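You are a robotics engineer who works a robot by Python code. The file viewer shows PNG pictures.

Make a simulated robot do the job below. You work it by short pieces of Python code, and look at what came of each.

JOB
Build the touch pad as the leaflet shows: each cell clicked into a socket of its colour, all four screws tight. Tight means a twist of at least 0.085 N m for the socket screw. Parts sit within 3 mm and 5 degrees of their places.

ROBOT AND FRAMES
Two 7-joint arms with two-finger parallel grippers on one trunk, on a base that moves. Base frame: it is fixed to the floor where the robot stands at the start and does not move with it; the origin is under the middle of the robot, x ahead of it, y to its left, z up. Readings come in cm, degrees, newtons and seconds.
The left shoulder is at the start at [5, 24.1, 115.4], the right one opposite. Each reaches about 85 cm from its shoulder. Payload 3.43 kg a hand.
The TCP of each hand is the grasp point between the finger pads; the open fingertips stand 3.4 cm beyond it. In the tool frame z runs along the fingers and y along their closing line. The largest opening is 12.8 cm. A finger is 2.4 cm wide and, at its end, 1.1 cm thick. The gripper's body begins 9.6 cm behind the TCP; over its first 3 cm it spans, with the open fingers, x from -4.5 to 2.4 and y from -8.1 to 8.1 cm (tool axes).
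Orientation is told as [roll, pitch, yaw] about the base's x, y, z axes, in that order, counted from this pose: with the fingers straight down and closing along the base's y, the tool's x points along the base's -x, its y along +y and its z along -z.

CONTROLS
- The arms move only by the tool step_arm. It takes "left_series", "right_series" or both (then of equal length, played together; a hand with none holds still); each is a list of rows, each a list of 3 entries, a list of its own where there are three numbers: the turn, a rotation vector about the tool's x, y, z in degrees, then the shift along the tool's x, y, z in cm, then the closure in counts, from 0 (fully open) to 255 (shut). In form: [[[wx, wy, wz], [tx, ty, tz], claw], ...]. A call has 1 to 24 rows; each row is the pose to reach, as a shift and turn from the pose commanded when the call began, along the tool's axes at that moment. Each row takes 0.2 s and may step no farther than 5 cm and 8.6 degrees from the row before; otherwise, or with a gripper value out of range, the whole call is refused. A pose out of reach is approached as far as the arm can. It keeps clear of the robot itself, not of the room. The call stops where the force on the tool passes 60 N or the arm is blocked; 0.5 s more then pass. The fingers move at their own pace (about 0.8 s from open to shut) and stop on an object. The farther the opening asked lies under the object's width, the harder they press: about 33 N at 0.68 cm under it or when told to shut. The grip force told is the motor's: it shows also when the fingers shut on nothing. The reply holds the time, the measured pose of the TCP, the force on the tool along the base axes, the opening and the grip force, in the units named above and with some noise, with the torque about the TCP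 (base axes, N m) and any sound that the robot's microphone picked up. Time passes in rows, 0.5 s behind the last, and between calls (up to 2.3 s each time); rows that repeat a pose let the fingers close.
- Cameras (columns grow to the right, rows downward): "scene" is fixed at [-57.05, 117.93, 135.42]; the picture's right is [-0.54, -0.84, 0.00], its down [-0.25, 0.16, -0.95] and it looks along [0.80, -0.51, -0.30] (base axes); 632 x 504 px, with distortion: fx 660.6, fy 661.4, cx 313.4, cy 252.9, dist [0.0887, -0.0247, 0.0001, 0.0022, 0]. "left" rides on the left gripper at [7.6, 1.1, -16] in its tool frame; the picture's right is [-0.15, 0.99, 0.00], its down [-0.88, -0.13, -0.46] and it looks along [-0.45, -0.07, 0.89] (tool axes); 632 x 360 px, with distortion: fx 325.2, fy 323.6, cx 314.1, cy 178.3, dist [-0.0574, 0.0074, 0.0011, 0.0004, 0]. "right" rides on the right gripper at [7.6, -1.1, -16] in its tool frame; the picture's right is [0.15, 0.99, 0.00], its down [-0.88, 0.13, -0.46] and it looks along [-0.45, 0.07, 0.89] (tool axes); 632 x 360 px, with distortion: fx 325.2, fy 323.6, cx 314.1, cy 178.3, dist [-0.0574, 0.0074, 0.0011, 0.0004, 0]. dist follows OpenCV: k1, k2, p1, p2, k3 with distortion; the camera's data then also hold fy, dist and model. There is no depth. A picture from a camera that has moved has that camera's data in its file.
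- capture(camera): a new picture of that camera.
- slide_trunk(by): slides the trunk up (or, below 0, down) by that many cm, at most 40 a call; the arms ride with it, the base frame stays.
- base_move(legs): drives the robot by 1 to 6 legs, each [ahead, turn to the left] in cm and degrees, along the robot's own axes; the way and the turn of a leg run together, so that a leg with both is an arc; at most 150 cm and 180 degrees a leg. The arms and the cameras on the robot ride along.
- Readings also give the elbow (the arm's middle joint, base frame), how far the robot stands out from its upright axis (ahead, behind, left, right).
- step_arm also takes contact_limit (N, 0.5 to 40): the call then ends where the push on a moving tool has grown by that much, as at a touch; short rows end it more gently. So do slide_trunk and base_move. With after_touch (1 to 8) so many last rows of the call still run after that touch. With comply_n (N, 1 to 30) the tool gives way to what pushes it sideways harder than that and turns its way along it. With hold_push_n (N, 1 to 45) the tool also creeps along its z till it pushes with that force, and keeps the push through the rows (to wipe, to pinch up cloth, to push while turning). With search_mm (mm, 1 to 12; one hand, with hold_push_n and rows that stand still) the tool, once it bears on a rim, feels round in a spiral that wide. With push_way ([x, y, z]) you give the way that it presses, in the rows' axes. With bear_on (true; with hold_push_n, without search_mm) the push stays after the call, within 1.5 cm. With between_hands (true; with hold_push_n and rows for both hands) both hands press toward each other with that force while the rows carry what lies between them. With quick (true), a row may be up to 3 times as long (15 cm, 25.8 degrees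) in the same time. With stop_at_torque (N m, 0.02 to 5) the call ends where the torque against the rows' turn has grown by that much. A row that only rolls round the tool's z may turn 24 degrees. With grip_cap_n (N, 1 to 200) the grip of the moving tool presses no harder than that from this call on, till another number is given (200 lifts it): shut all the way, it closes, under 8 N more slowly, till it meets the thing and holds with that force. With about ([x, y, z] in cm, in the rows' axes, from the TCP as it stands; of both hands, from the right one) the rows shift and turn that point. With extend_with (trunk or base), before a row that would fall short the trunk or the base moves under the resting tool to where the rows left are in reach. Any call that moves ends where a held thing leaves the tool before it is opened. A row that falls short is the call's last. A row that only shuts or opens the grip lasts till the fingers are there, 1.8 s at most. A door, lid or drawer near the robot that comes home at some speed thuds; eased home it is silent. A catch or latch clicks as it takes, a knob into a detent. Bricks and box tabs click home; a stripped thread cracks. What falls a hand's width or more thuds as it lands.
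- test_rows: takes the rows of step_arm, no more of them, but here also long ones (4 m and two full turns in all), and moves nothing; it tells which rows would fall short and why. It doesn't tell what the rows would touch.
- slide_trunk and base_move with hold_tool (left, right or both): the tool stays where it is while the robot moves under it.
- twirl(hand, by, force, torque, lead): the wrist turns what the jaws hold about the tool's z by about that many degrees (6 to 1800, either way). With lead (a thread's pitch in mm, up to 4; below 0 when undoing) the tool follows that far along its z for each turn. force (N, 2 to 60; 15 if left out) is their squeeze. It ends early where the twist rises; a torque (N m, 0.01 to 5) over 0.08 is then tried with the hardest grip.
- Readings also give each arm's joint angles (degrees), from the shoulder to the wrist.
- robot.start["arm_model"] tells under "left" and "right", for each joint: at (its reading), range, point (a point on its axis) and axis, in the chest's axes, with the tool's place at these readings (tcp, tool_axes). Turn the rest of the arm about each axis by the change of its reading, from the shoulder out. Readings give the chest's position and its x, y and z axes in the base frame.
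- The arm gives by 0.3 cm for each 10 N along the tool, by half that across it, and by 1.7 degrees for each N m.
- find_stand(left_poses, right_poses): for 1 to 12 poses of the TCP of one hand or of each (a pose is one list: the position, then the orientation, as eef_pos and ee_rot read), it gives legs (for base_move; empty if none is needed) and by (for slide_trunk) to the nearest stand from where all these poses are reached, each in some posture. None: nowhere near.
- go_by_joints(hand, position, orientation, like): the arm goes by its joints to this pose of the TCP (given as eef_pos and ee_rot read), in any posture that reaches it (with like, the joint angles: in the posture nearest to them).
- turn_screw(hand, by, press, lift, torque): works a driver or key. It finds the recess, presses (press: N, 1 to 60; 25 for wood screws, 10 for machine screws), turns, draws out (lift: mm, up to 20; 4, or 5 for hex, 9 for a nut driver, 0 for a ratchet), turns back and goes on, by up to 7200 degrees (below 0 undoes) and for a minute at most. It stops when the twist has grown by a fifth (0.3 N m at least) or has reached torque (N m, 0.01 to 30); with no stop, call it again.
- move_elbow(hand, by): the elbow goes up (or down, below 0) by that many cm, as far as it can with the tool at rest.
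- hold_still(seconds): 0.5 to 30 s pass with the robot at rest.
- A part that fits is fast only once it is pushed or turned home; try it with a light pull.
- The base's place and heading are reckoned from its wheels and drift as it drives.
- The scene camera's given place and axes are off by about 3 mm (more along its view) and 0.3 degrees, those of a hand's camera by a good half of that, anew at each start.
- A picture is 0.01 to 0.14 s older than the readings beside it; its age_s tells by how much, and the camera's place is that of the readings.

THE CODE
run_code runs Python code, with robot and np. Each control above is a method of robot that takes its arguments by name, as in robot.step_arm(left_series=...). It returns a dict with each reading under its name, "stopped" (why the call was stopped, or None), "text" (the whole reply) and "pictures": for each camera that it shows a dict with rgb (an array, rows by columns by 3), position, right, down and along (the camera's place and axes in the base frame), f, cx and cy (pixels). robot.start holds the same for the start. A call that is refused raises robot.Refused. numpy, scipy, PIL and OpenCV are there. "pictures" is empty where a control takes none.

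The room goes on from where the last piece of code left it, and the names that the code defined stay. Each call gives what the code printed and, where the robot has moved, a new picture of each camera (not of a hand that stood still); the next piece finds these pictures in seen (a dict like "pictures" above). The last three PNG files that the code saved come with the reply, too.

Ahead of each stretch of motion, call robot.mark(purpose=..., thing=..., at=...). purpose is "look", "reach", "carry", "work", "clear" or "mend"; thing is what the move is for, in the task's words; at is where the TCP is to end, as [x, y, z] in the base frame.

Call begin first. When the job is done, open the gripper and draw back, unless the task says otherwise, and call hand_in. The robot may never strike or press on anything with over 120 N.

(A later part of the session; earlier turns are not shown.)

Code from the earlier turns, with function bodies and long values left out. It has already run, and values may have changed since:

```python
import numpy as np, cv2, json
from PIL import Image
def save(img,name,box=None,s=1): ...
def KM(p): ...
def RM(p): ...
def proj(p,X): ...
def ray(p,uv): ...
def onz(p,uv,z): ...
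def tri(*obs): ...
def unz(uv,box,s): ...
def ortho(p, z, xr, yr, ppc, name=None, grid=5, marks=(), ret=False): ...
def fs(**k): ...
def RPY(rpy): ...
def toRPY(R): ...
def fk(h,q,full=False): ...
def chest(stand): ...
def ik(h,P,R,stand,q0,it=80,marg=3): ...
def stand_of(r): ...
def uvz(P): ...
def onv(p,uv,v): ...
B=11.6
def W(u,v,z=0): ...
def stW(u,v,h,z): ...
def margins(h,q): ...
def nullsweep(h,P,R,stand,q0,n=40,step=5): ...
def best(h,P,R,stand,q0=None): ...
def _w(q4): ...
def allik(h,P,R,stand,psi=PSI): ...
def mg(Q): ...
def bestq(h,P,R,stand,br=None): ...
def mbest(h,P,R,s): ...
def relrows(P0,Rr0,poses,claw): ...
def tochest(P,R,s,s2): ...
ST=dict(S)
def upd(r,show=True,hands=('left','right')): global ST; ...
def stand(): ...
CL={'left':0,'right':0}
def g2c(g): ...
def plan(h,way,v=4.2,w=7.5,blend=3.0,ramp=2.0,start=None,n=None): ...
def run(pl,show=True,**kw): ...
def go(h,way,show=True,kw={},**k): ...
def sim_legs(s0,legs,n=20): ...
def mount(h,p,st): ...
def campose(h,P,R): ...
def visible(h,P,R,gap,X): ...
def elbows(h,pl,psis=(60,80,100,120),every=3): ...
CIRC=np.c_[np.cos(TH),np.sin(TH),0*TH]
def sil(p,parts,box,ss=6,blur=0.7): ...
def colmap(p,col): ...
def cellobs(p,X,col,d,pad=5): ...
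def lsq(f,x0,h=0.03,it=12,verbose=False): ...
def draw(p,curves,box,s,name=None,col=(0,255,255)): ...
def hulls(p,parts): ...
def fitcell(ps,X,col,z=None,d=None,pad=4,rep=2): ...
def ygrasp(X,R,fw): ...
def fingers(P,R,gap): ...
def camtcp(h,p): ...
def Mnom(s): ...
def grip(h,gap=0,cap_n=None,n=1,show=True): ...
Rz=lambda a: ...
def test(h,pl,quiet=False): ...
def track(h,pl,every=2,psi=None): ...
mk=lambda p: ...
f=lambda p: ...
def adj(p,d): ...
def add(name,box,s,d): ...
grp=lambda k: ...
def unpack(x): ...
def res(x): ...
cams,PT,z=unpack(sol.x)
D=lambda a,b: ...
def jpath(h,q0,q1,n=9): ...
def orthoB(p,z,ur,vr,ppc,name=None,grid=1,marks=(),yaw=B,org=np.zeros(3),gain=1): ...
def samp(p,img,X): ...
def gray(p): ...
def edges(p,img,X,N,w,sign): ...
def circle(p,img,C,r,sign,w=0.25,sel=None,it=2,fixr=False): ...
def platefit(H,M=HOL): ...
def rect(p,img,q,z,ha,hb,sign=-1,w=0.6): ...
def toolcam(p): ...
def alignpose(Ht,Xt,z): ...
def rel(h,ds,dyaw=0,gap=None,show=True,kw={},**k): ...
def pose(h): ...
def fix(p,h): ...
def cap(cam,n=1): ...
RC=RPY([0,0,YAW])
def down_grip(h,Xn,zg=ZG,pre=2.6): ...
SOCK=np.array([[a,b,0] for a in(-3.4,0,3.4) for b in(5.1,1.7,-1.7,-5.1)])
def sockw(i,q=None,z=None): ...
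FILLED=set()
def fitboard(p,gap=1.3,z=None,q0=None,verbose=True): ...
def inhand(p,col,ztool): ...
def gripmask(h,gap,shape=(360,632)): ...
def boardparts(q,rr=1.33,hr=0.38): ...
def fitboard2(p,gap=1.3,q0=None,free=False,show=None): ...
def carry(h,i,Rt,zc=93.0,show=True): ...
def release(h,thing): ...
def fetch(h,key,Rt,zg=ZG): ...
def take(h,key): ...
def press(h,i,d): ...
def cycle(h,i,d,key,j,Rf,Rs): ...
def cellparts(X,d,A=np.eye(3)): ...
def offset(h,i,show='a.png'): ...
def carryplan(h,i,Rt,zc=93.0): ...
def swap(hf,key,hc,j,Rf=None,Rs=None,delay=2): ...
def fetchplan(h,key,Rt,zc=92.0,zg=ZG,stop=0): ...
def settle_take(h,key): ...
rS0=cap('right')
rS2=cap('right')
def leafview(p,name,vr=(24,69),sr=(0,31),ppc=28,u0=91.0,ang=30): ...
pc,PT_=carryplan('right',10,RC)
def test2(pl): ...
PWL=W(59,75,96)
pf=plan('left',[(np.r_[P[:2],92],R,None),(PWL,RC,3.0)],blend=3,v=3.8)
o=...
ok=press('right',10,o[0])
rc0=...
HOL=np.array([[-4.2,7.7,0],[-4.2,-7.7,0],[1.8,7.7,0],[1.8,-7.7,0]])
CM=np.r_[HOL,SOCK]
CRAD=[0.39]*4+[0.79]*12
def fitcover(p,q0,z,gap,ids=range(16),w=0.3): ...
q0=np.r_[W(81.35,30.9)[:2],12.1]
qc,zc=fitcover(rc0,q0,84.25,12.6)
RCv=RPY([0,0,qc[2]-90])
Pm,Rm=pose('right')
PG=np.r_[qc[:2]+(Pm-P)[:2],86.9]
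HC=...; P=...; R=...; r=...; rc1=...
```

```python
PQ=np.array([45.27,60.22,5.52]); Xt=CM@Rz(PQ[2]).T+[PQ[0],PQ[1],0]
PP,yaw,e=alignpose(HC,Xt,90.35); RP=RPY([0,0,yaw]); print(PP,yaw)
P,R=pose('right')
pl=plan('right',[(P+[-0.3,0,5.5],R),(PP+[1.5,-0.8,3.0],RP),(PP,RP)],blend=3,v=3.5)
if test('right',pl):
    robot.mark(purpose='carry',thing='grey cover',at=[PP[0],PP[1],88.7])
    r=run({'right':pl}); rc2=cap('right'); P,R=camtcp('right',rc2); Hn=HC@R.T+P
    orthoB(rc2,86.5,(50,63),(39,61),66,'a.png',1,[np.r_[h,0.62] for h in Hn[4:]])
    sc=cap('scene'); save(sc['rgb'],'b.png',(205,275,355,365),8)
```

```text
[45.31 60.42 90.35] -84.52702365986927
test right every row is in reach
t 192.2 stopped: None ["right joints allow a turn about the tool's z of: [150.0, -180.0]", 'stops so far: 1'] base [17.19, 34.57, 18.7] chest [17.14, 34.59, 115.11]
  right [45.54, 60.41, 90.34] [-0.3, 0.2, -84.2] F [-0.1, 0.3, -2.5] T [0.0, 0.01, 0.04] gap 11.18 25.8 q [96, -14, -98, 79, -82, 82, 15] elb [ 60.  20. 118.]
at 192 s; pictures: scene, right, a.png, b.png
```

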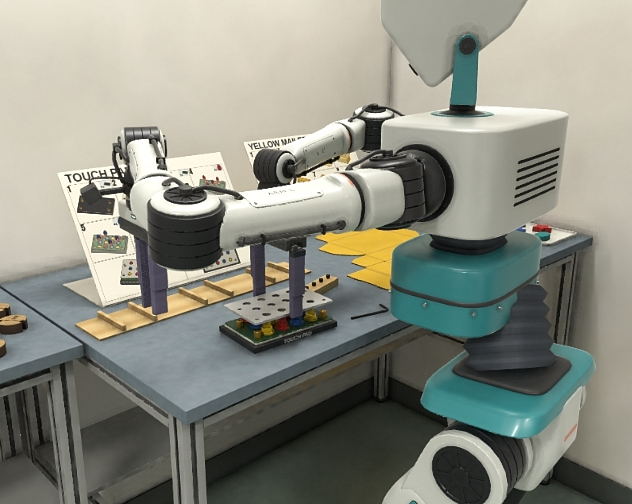

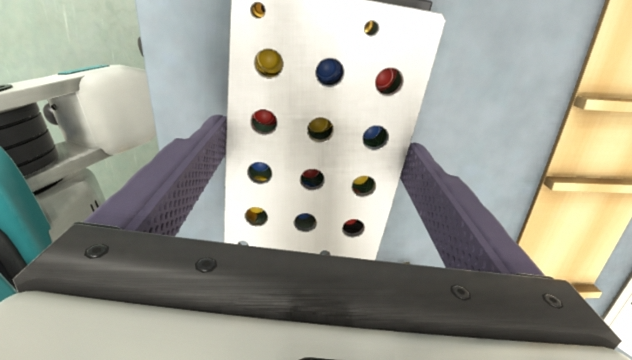

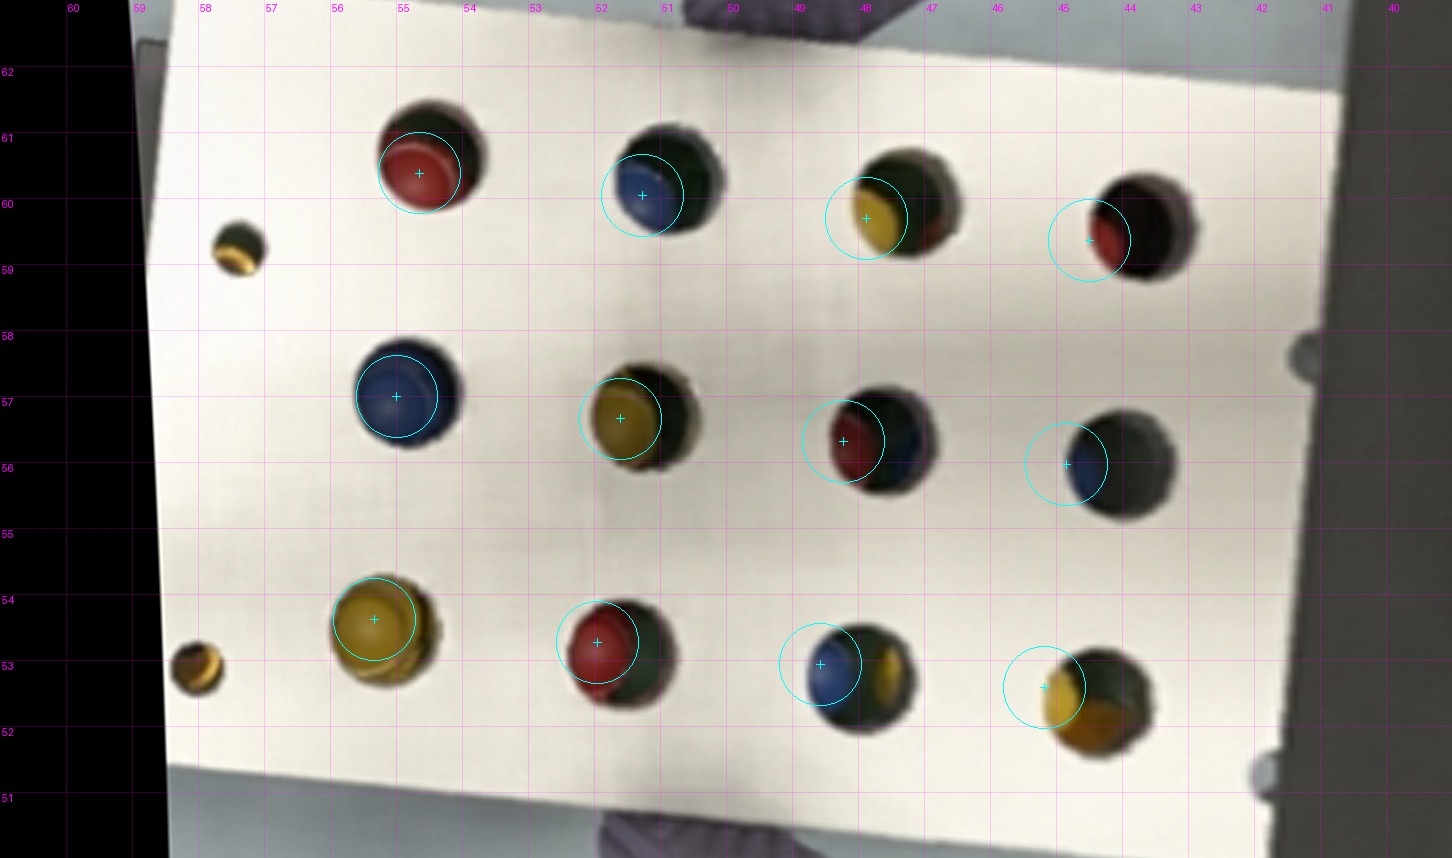

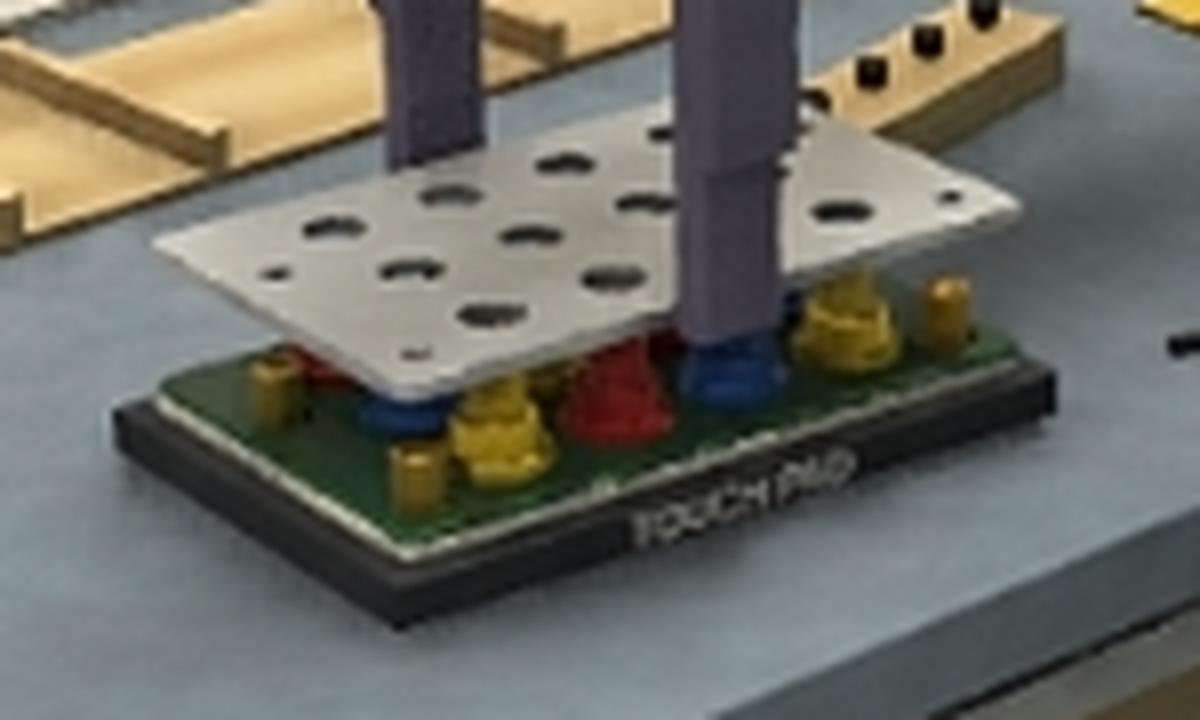

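```python
r=rel('right',[[-0.14,0.04,-0.3],[-0.14,0.04,-1.25]],v=0.25,ramp=1,blend=0,kw=dict(contact_limit=4))
rc3=cap('right'); P,R=camtcp('right',rc3); Hn=HC@R.T+P; print(P)
orthoB(rc3,86.5,(50,63),(39,61),66,'a.png',1,[np.r_[h,0.62] for h in Hn[4:]])
I=Image.new('RGB',(1400,700))
for k,i in enumerate((0,2)):
    I.paste(orthoB(rc3,85.47,(-1,1),(-1,1),350,None,0.5,[np.r_[Hn[i],0.32]],org=Hn[i],gain=1.4),(700*k,0))
I.save('b.png')
```

```text
t 194.0 stopped: None ["right joints allow a turn about the tool's z of: [150.0, -180.0]", 'stops so far: 1'] base [17.19, 34.58, 18.8] chest [17.13, 34.61, 115.11]
  right [45.25, 60.35, 89.18] [-0.1, 0.2, -84.3] F [-0.9, 2.8, -2.0] T [0.13, -0.03, 0.1] gap 11.18 25.7 q [95, -14, -99, 79, -83, 81, 16] elb [ 60.  21. 117.]
[45.28 60.5  89.18]
at 194 s; pictures: scene, right, a.png, b.png
```

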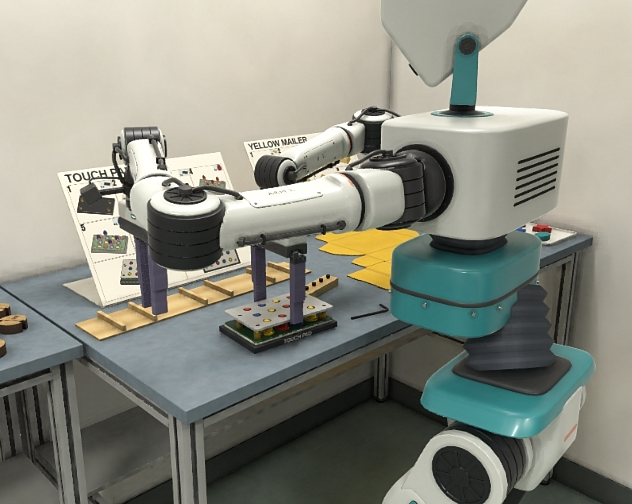

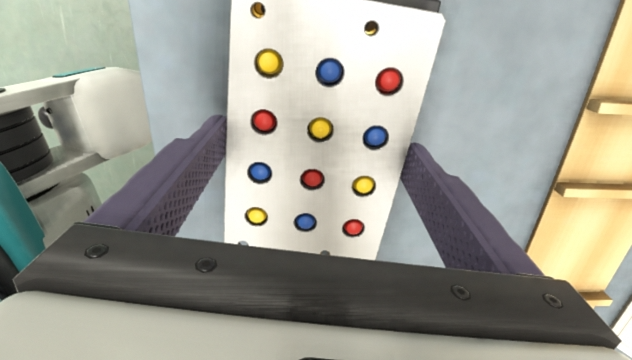

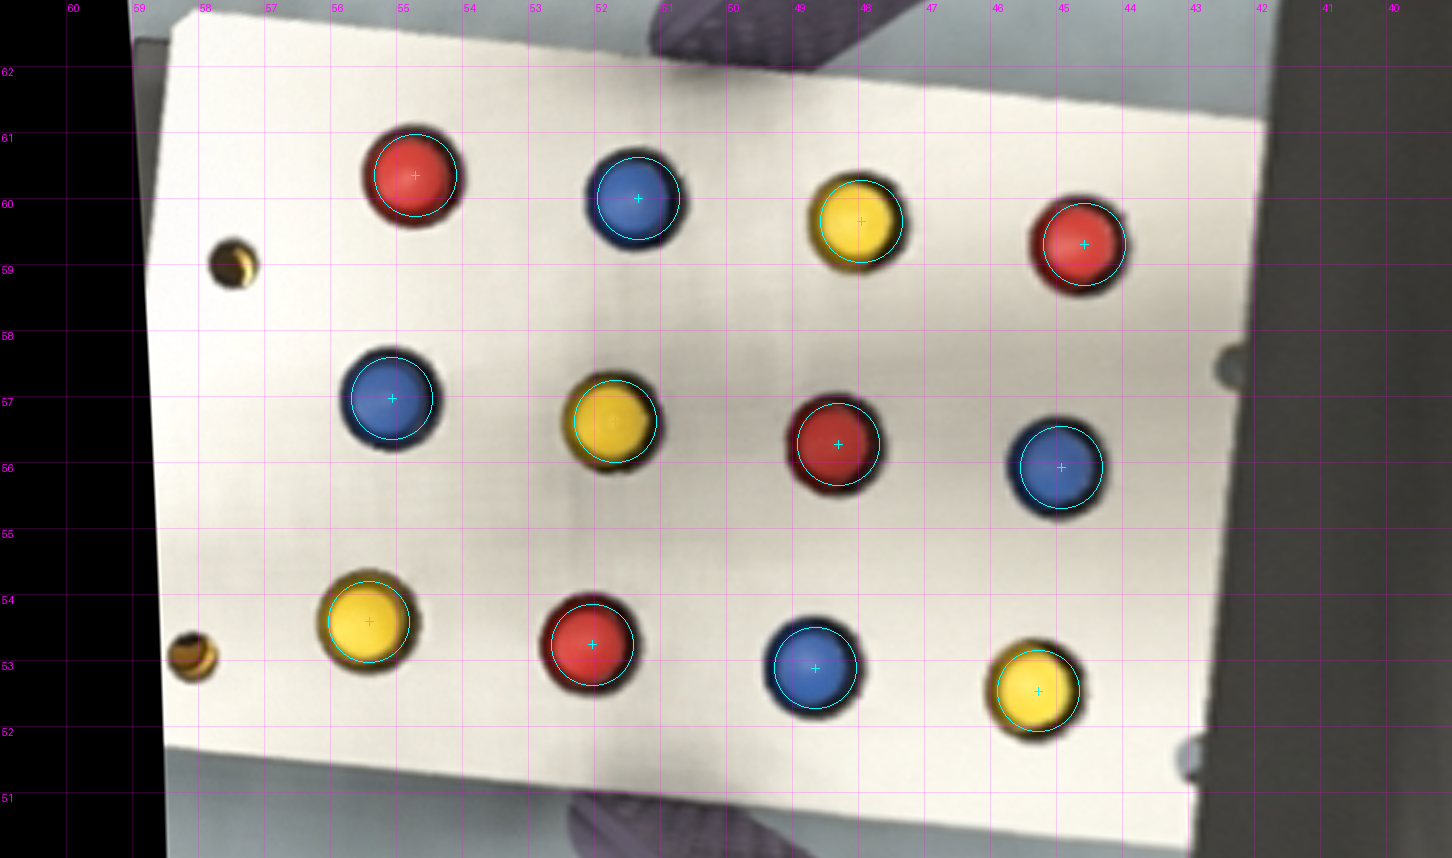

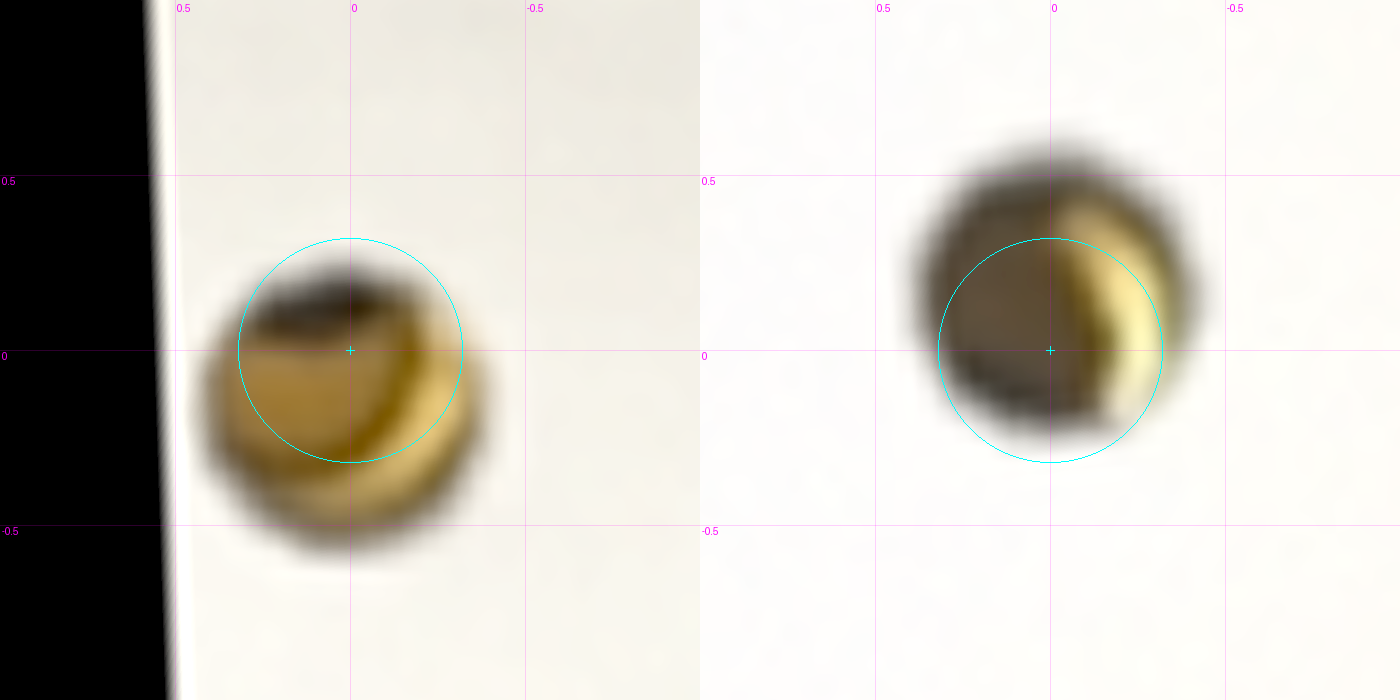

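```python
r=rel('right',[[0.0,0.2,-0.12],[0.0,0.2,-1.0]],v=0.17,ramp=1,blend=0,kw=dict(contact_limit=6))
rc4=cap('right'); P,R=camtcp('right',rc4); Hn=HC@R.T+P; print(P,Hn[:4])
orthoB(rc4,86.5,(50,63),(39,61),60,'a.png',1,[np.r_[h,0.62] for h in Hn[4:]])
I=Image.new('RGB',(1400,700))
for k,i in enumerate((0,2)):
    I.paste(orthoB(rc4,85.47,(-1,1),(-1,1),350,None,0.5,[np.r_[Hn[i],0.32]],org=Hn[i],gain=1.4),(700*k,0))
I.save('b.png')
sc=cap('scene'); save(sc['rgb'],'c.png',(205,275,355,365),8)
```

```text
t 196.0 stopped: stopped in row 8 (right hand): the force on the tool changed by as much as was asked; the commanded pose now lies on the row's line, as far along as the tool got ["right joints allow a turn about the tool's z of: [150.0, -180.0]", 'stops so far: 1', "stopped in row 8 (right hand): the force on the tool changed by as much as was asked; the commanded pose now lies on the row's line, as far along as the tool got"] base [17.19, 34.57, 18.7] chest [17.13, 34.59, 115.1]
  right [45.24, 60.57, 88.69] [-0.1, 0.0, -84.7] F [0.1, -0.5, -2.1] T [-0.01, 0.02, 0.0] gap 11.18 25.5 q [94, -15, -99, 78, -84, 80, 16] elb [ 59.  20. 117.]
[45.32 60.57 88.57] [[40.36 67.63 85.82]
 [41.83 52.3  85.84]
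 [46.33 68.2  85.8 ]
 [47.8  52.87 85.82]]
at 196 s; pictures: scene, right, a.png, b.png, c.png
```

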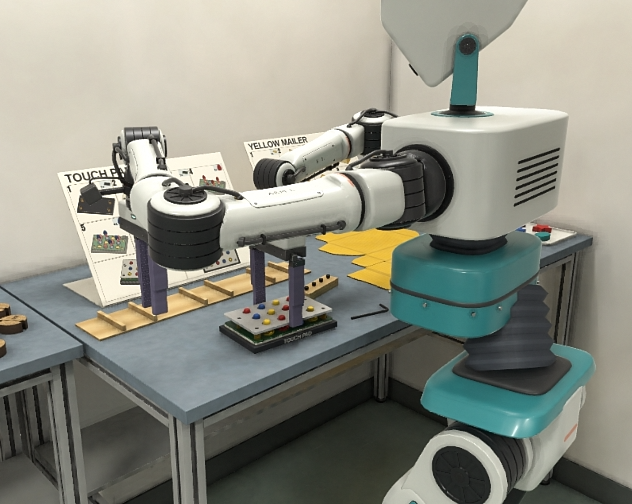

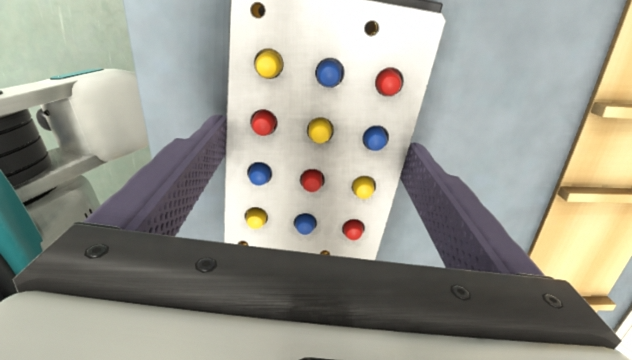

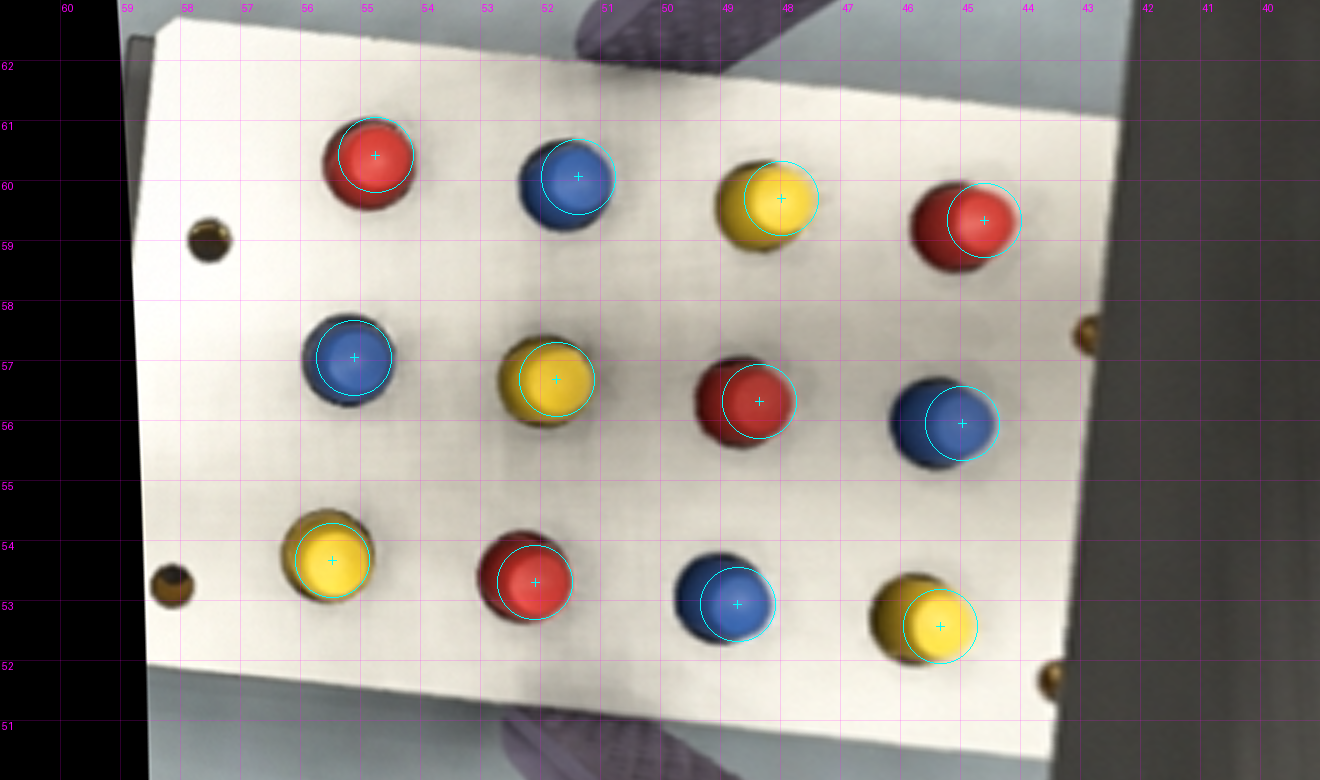

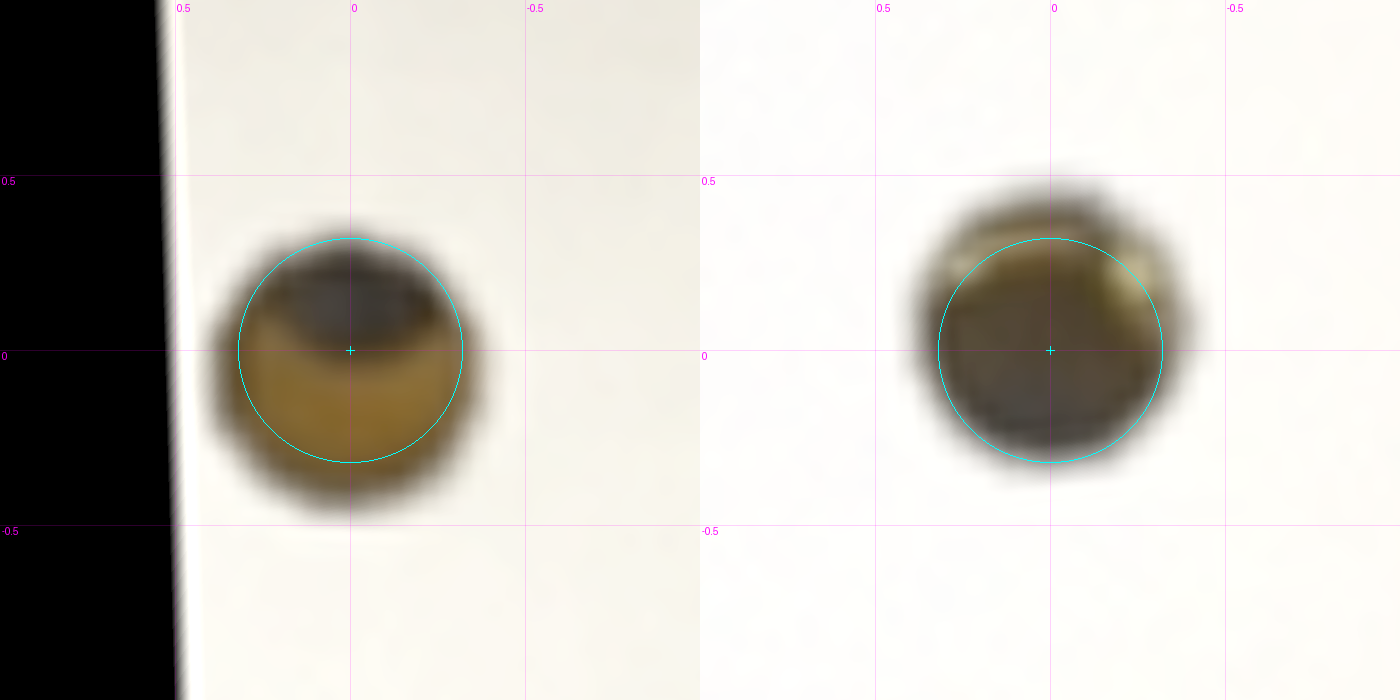

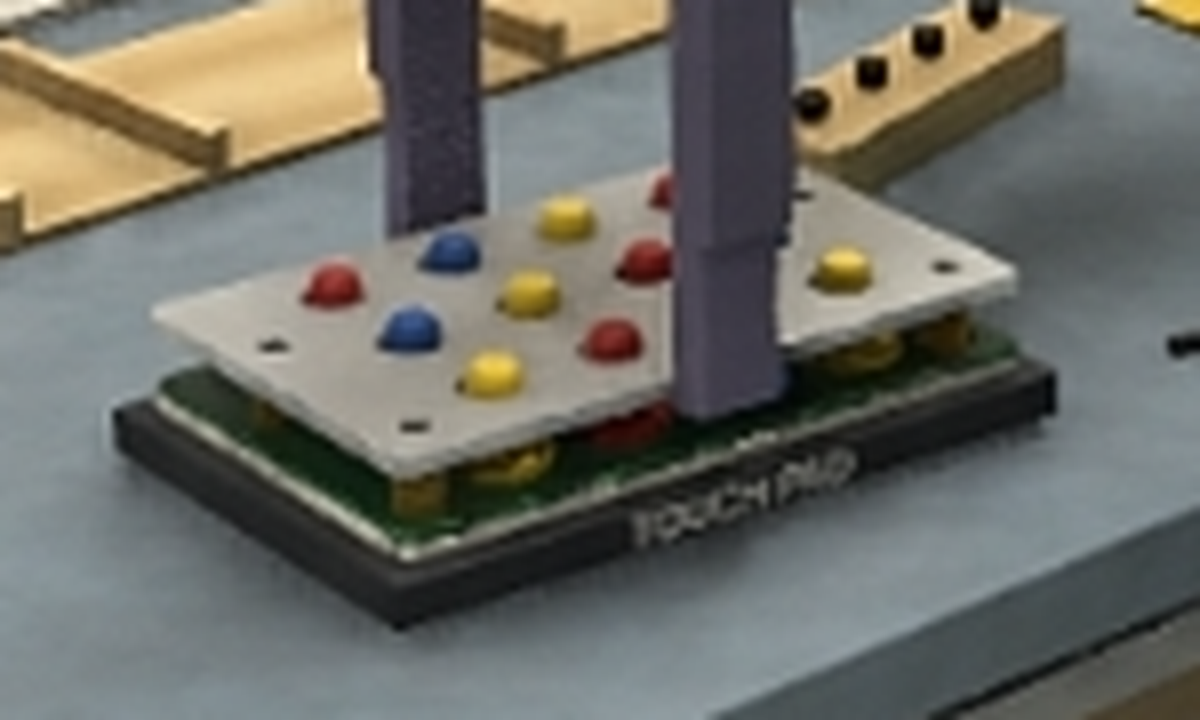

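```python
CQ,_=platefit(Hn,CM); print('cover',CQ)
def screwparts(X,rh=0.5,hh=0.6): # X = centre of head top
    return [np.r_[CIRC*rh+X,CIRC*rh+X-[0,0,hh]]]
def darkobs(p,X,pad=5):
    uv=proj(p,screwparts(X)[0]); x0,y0=np.floor(uv.min(0)-pad).astype(int); x1,y1=np.ceil(uv.max(0)+pad).astype(int)
    g=p['rgbf'][y0:y1,x0:x1,0]; bg=np.median(np.r_[g[0],g[-1],g[:,0],g[:,-1]])*0.85; fg=np.percentile(g,8)*1.6+5
    return (x0,y0,x1,y1),np.clip((bg-g)/(bg-fg),0,1)
s1,s2=PT['s1'],PT['s2']; SC=[]
for k in range(4):
    X=s1+(s2-s1)*k+[0.1,0,0.15]; ps=[rS0,rc1]+([rc0] if k<3 else [])+([rS2] if k>1 else [])
    for it in range(2):
        ob=[(p,)+darkobs(p,X,5 if it else 7) for p in ps]
        # each view may be off by its own pose noise
        f=lambda q:np.concatenate([(sil(p,screwparts(q[:3],q[3],q[4]),b)-m).ravel() for p,b,m in ob])
        q,e=lsq(f,np.r_[X,.5,.6]); X=q[:3]
    SC.append(q[:3]); print(k,q,round(e,2),uvz(q[:3]))
draw(rc1,hulls(rc1,sum([screwparts(X) for X in SC],[])),(0,10,140,215),5,'a.png'); draw(rS0,hulls(rS0,sum([screwparts(X) for X in SC],[])),(430,30,540,235),5,'b.png')
print(tri((rc1,(8,25)),(rS0,unz((95,140),(430,20),5))),tri((rc1,(62,18)),(rS0,unz((417,80),(430,20),5))))
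```

```text
cover [45.28 60.37  5.46]
0 [56.73 47.06 84.78  0.46  0.7 ] 0.08 [65.04 34.69 84.78]
1 [58.   44.35 84.77  0.46  0.7 ] 0.07 [65.73 31.79 84.77]
2 [59.26 41.62 84.74  0.46  0.67] 0.06 [66.42 28.86 84.74]
3 [60.52 38.92 84.74  0.46  0.65] 0.14 [67.11 25.95 84.74]
(array([54.48, 47.85, 83.87]), [array([0.2, 1. ]), array([ 0.1, -1. ])]) (array([57.59, 49.31, 84.05]), [array([-0. , -0.1]), array([-0. ,  0.1])])
at 196 s; pictures: a.png, b.png
```

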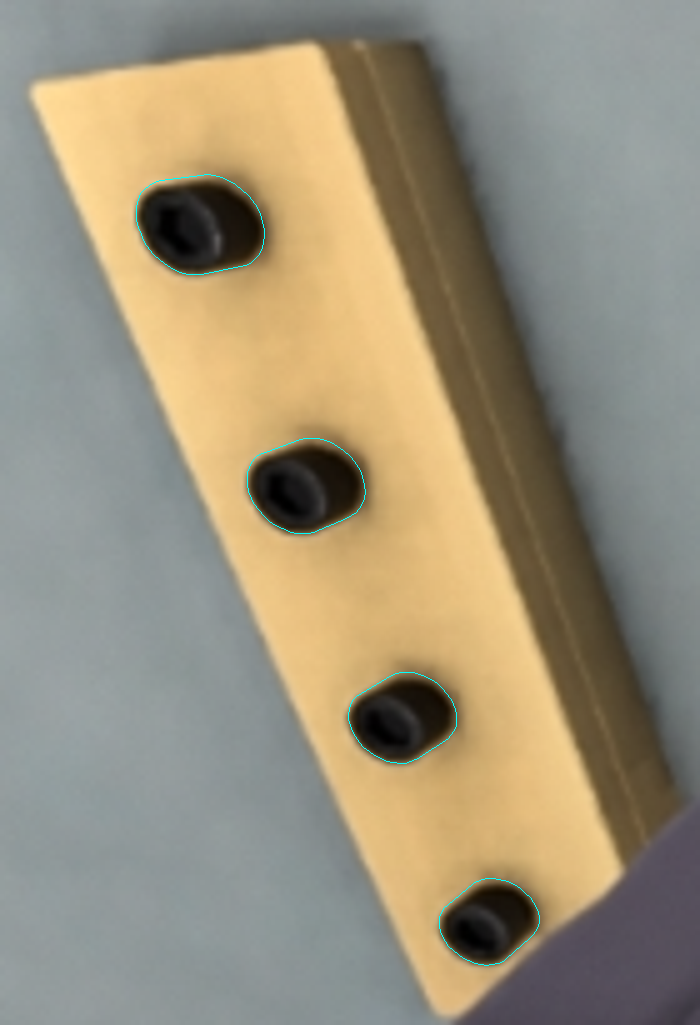

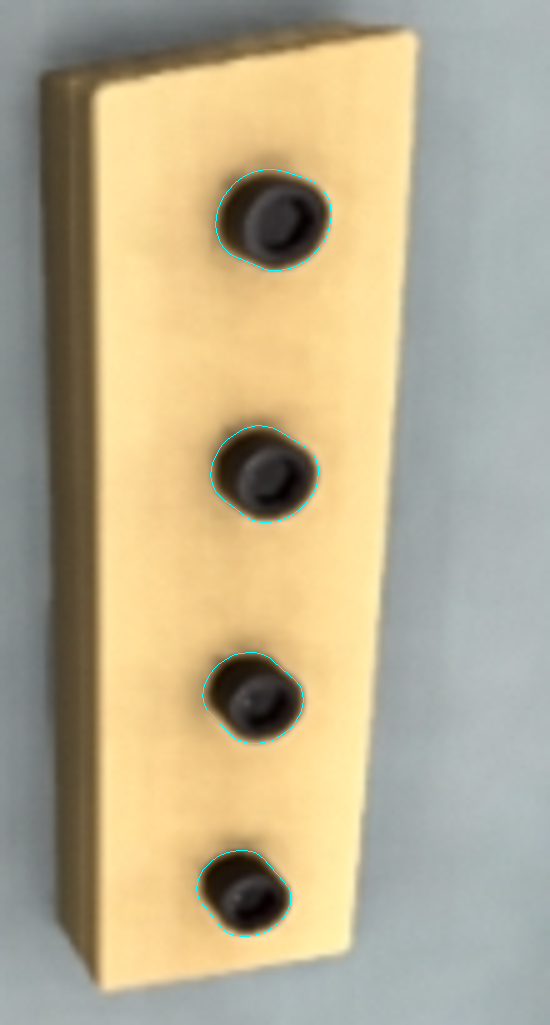

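```python
P,R=pose('right'); robot.mark(purpose='clear',thing='grey cover',at=W(61,0,97).tolist())
grip('right',12.5,200,show=False)
pr=plan('right',[(P+[0,0,5],R),(W(61,0,97),RC)],blend=3,v=4.2)
PS=np.r_[SC[0][:2],90.6]
pl=plan('left',[(W(64,40,95),RC,2.6),(PS+[0,0,2.5],RC),(PS,RC)],blend=3,v=3.6); st=pose('left'); pl=([st]*3+pl[0],[CL['left']]*3+pl[1])
n=max(len(pr[0]),len(pl[0])); print(len(pr[0]),len(pl[0]),min(np.linalg.norm((pr[0][min(k,len(pr[0])-1)][0]-pl[0][min(k,len(pl[0])-1)][0])[:2]) for k in range(n)))
if test2({'left':pl,'right':pr}):
    robot.mark(purpose='reach',thing='screw',at=[PS[0],PS[1],87.6])
    r=run({'left':pl,'right':pr}); ls0=cap('left'); save(ls0['rgb'],'a.png',(230,20,410,260),5)
    sc=cap('scene'); save(sc['rgb'],'c.png',(205,260,355,365),8)
```

```text
16 18 24.661286328971045
t 200.9 stopped: None ["left joints allow a turn about the tool's z of: [150.0, -200.0]", "right joints allow a turn about the tool's z of: [200.0, -140.0]", 'stops so far: 1'] base [17.19, 34.57, 18.7] chest [17.05, 34.47, 115.19]
  left [56.68, 47.02, 90.63] [-0.1, 0.3, -84.2] F [-0.7, 0.0, 0.3] T [-0.02, -0.04, 0.0] gap 2.63 0.2 q [82, 11, -83, 94, 82, -97, -21] elb [ 55.  63. 111.]
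  right [59.65, 12.48, 97.15] [-0.1, 0.0, -84.7] F [-0.8, -0.1, -0.5] T [-0.04, 0.01, -0.01] gap 12.55 0.0 q [103, 82, -92, 127, -82, 98, -31] elb [ 42. -23. 116.]
at 201 s; pictures: scene, right, left, a.png, c.png
```

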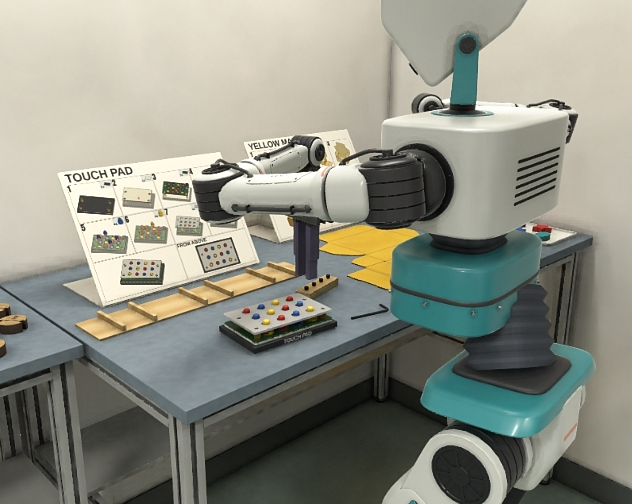

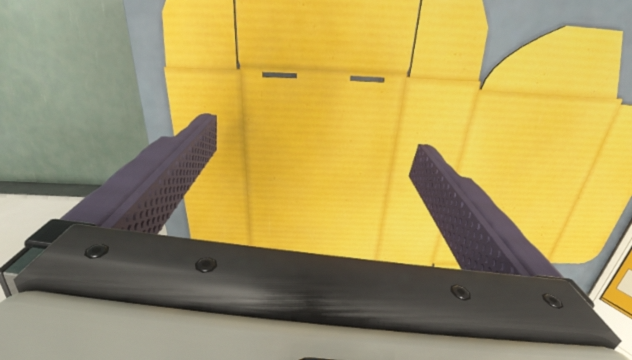

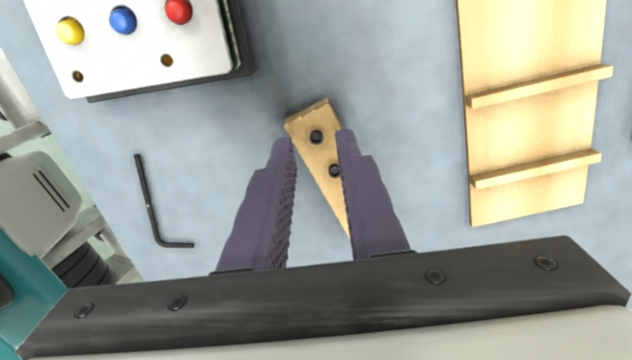

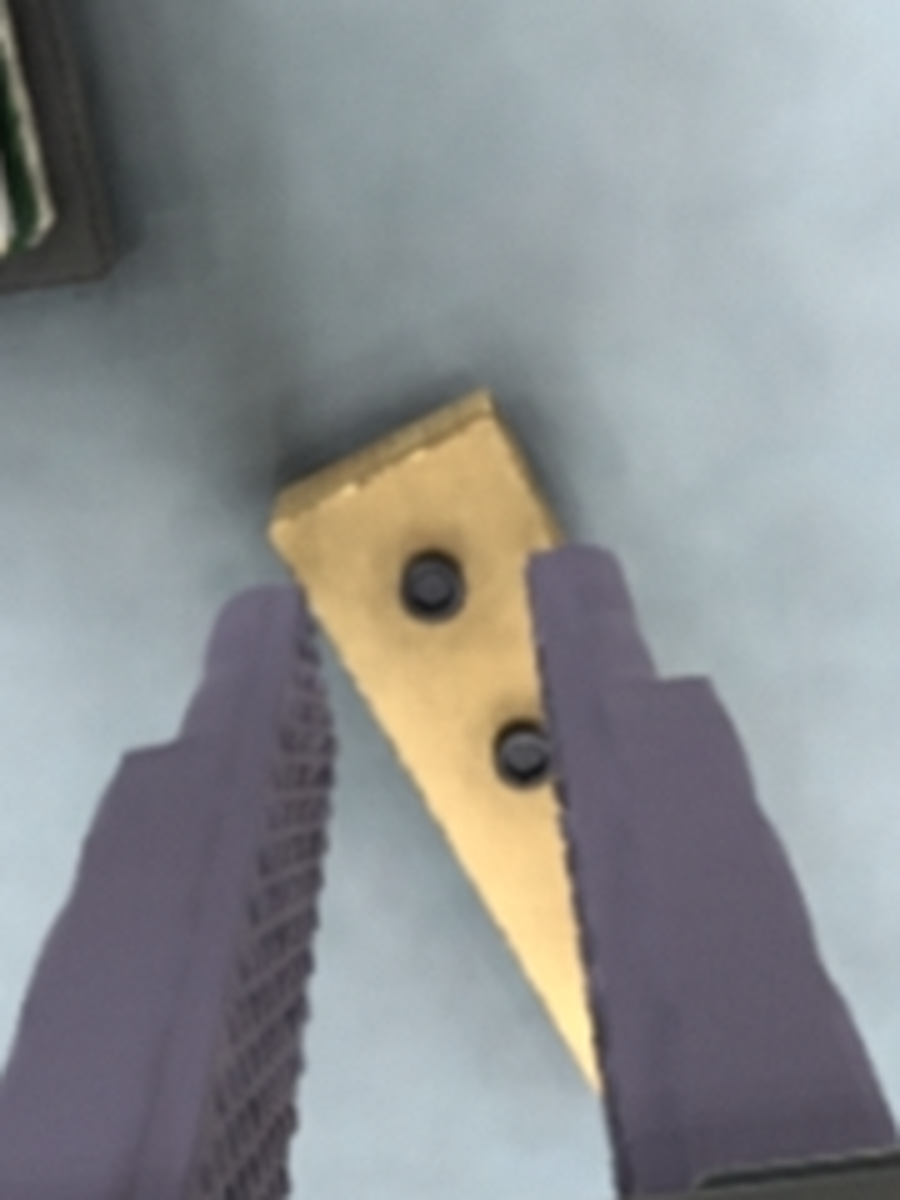

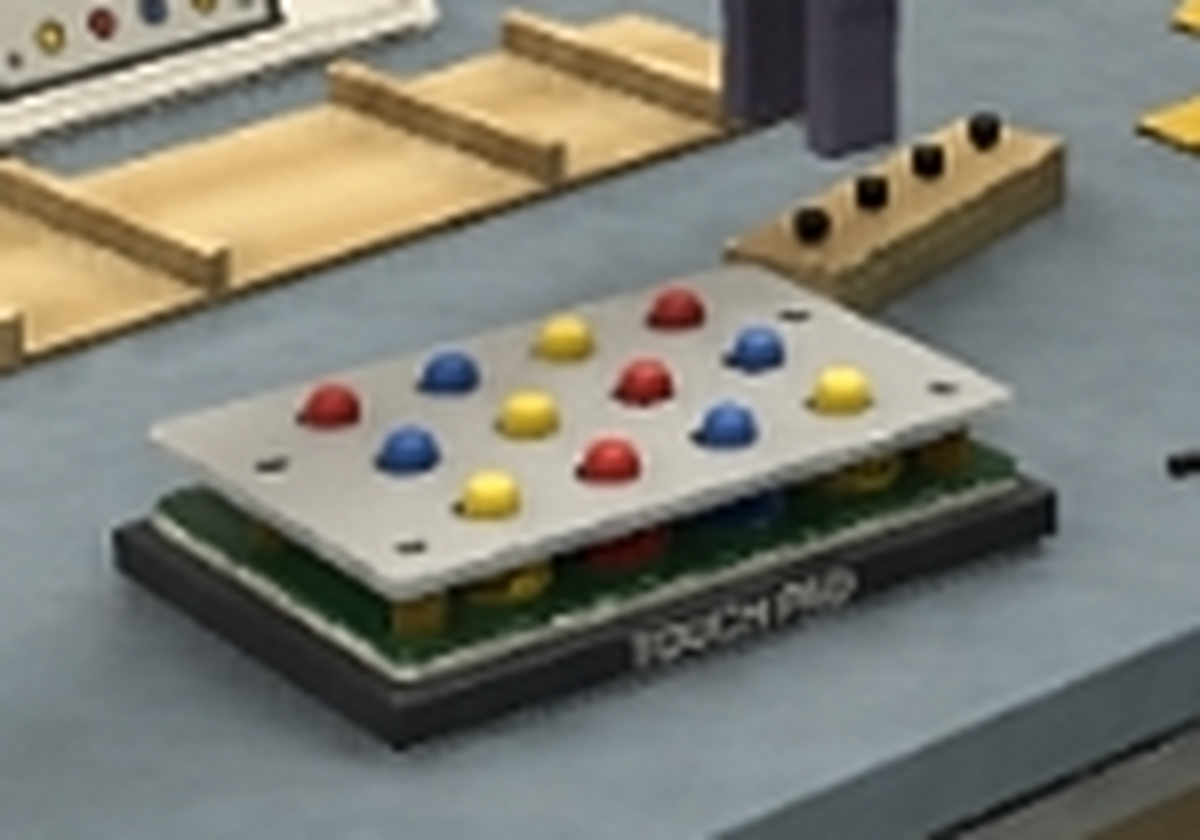

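```python
ZS=84.68
def fitscrew(p,X,z=None,rh=0.44,hh=0.55,pad=4):
    X=np.array(X,float); z=X[2] if z is None else z
    for it in range(2):
        b,m=darkobs(p,X,pad+2-2*it); q,e=lsq(lambda q:(sil(p,screwparts(np.r_[q,z],rh,hh),b)-m).ravel(),X[:2]); X=np.r_[q,z]
    return X,round(float(e),2)
P,R=camtcp('left',ls0); X,e=fitscrew(ls0,SC[0],ZS); print(X,e,R.T@(X-P))
Pm,Rm=pose('left'); Rv=RPY([0,0,toRPY(Rm)[2]]); d=np.r_[X[:2]-P[:2],0]
r=run({'left':plan('left',[(np.r_[(Pm+d)[:2],88.3],Rv,2.0),(np.r_[(Pm+d)[:2],87.0],Rv,2.0)],v=0.5,ramp=1,blend=0,start=(Pm,Rm))},contact_limit=3,grip_cap_n=200)
ls1=cap('left'); P,R=camtcp('left',ls1); print(P,pose('left')[0]); X1,e=fitscrew(ls1,X,ZS,pad=2); print(X1,e,R.T@(X1-P))
draw(ls1,hulls(ls1,screwparts(X1,.44,.55))+fingers(P,R,ST['left_finger_gap']),(270,110,370,200),11,'a.png')
```

```text
[56.73 47.18 84.68] 0.12 [0.04 0.05 5.75]
t 203.4 stopped: stopped in row 9 (left hand): the force on the tool changed by as much as was asked; the commanded pose now lies on the row's line, as far along as the tool got ["left joints allow a turn about the tool's z of: [150.0, -200.0]", 'stops so far: 1', "stopped in row 9 (left hand): the force on the tool changed by as much as was asked; the commanded pose now lies on the row's line, as far along as the tool got"] base [17.19, 34.57, 18.7] chest [17.04, 34.47, 115.19]
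  left [56.83, 47.09, 87.35] [-0.1, -0.1, -84.3] F [-0.6, 0.4, -0.2] T [0.01, 0.01, 0.01] gap 2.01 0.0 q [79, 12, -85, 94, 79, -94, -22] elb [ 55.  63. 109.]
[56.69 47.12 87.31] [56.76 47.11 87.33]
[56.64 47.06 84.68] 0.15 [-0.05 -0.05  2.63]
at 203 s; pictures: scene, left, a.png
```

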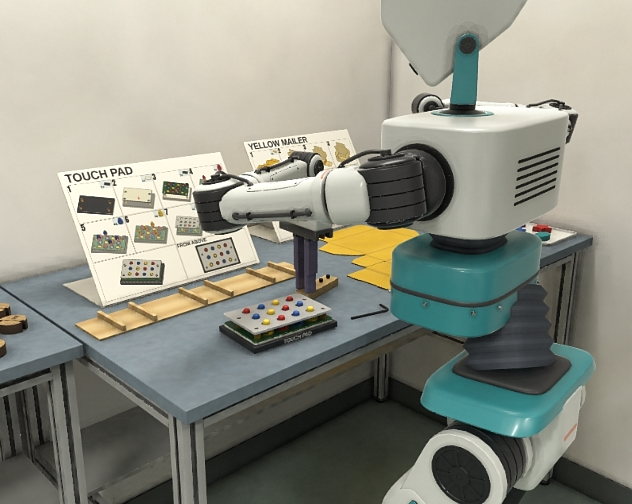

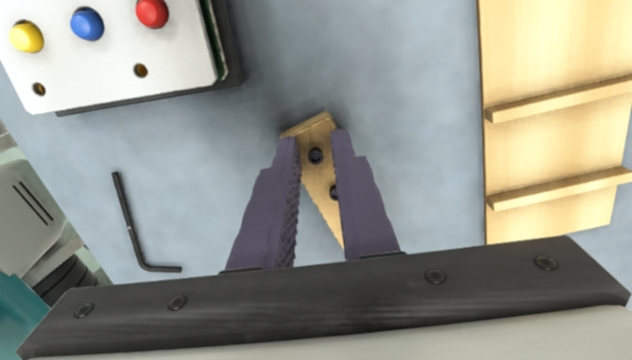

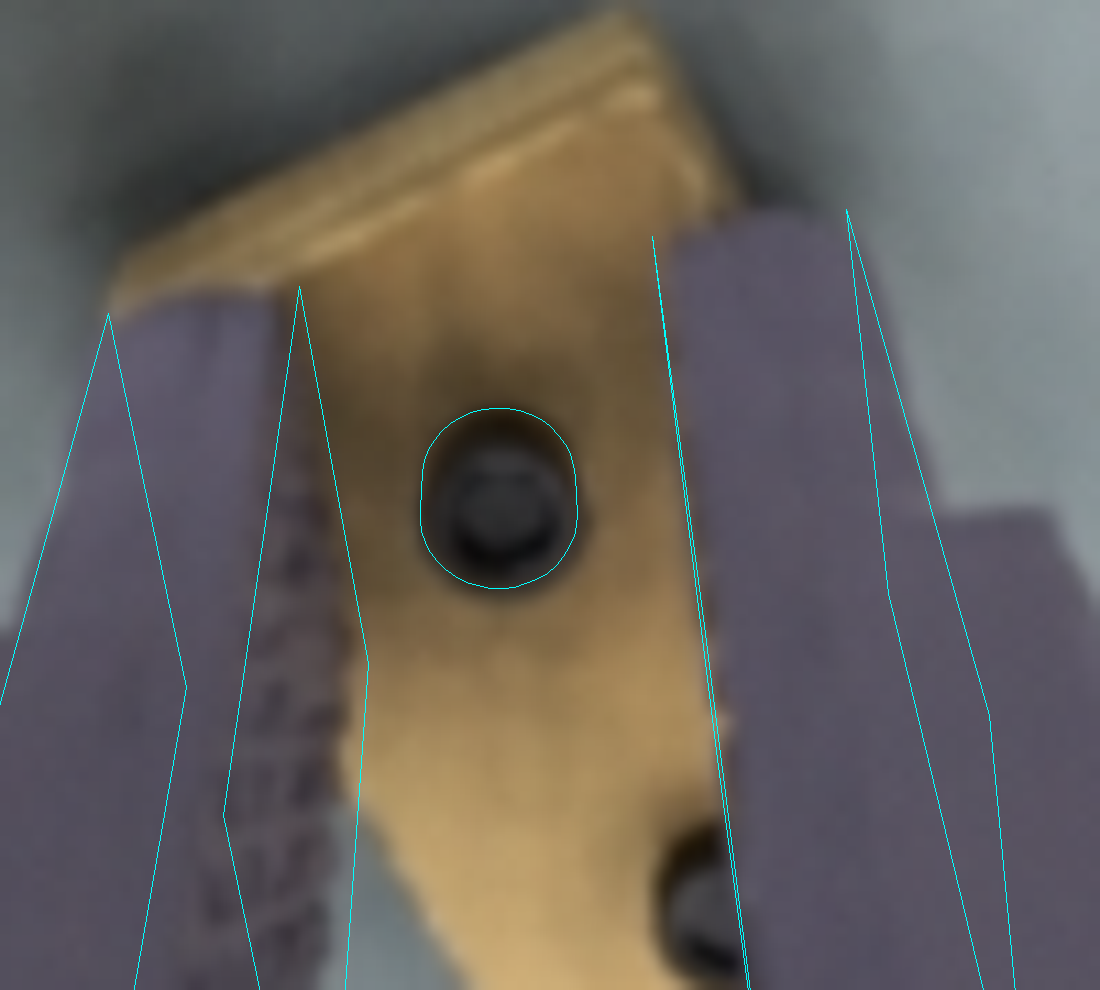

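```python
r=rel('left',[0.03,-0.04,0.38],v=0.3,ramp=0.5)
r=grip('left',0,25)
ls2=cap('left'); P,R=camtcp('left',ls2); print(P,pose('left')[0]); zgrip=pose('left')[0][2]
draw(ls2,hulls(ls2,screwparts(np.r_[P[:2],ZS],.43,.5)),(290,130,345,185),14,'a.png')
```

```text
t 204.2 stopped: None ["left joints allow a turn about the tool's z of: [150.0, -200.0]", 'stops so far: 1'] base [17.19, 34.57, 18.7] chest [17.04, 34.47, 115.19]
  left [56.75, 47.06, 87.69] [-0.1, -0.2, -84.3] F [-0.2, 0.1, 0.0] T [0.0, -0.03, -0.01] gap 2.01 0.1 q [79, 12, -84, 94, 80, -94, -22] elb [ 55.  63. 110.]
t 205.5 stopped: None ["left joints allow a turn about the tool's z of: [150.0, -200.0]", 'stops so far: 1'] base [17.19, 34.57, 18.7] chest [17.05, 34.47, 115.19]
  left [56.75, 47.07, 87.7] [-0.1, -0.2, -84.3] F [-0.3, -0.2, 0.2] T [-0.04, 0.01, 0.01] gap 0.89 23.6 q [79, 12, -84, 94, 80, -94, -22] elb [ 55.  63. 110.]
[56.68 47.17 87.68] [56.72 47.12 87.69]
at 206 s; pictures: scene, left, a.png
```

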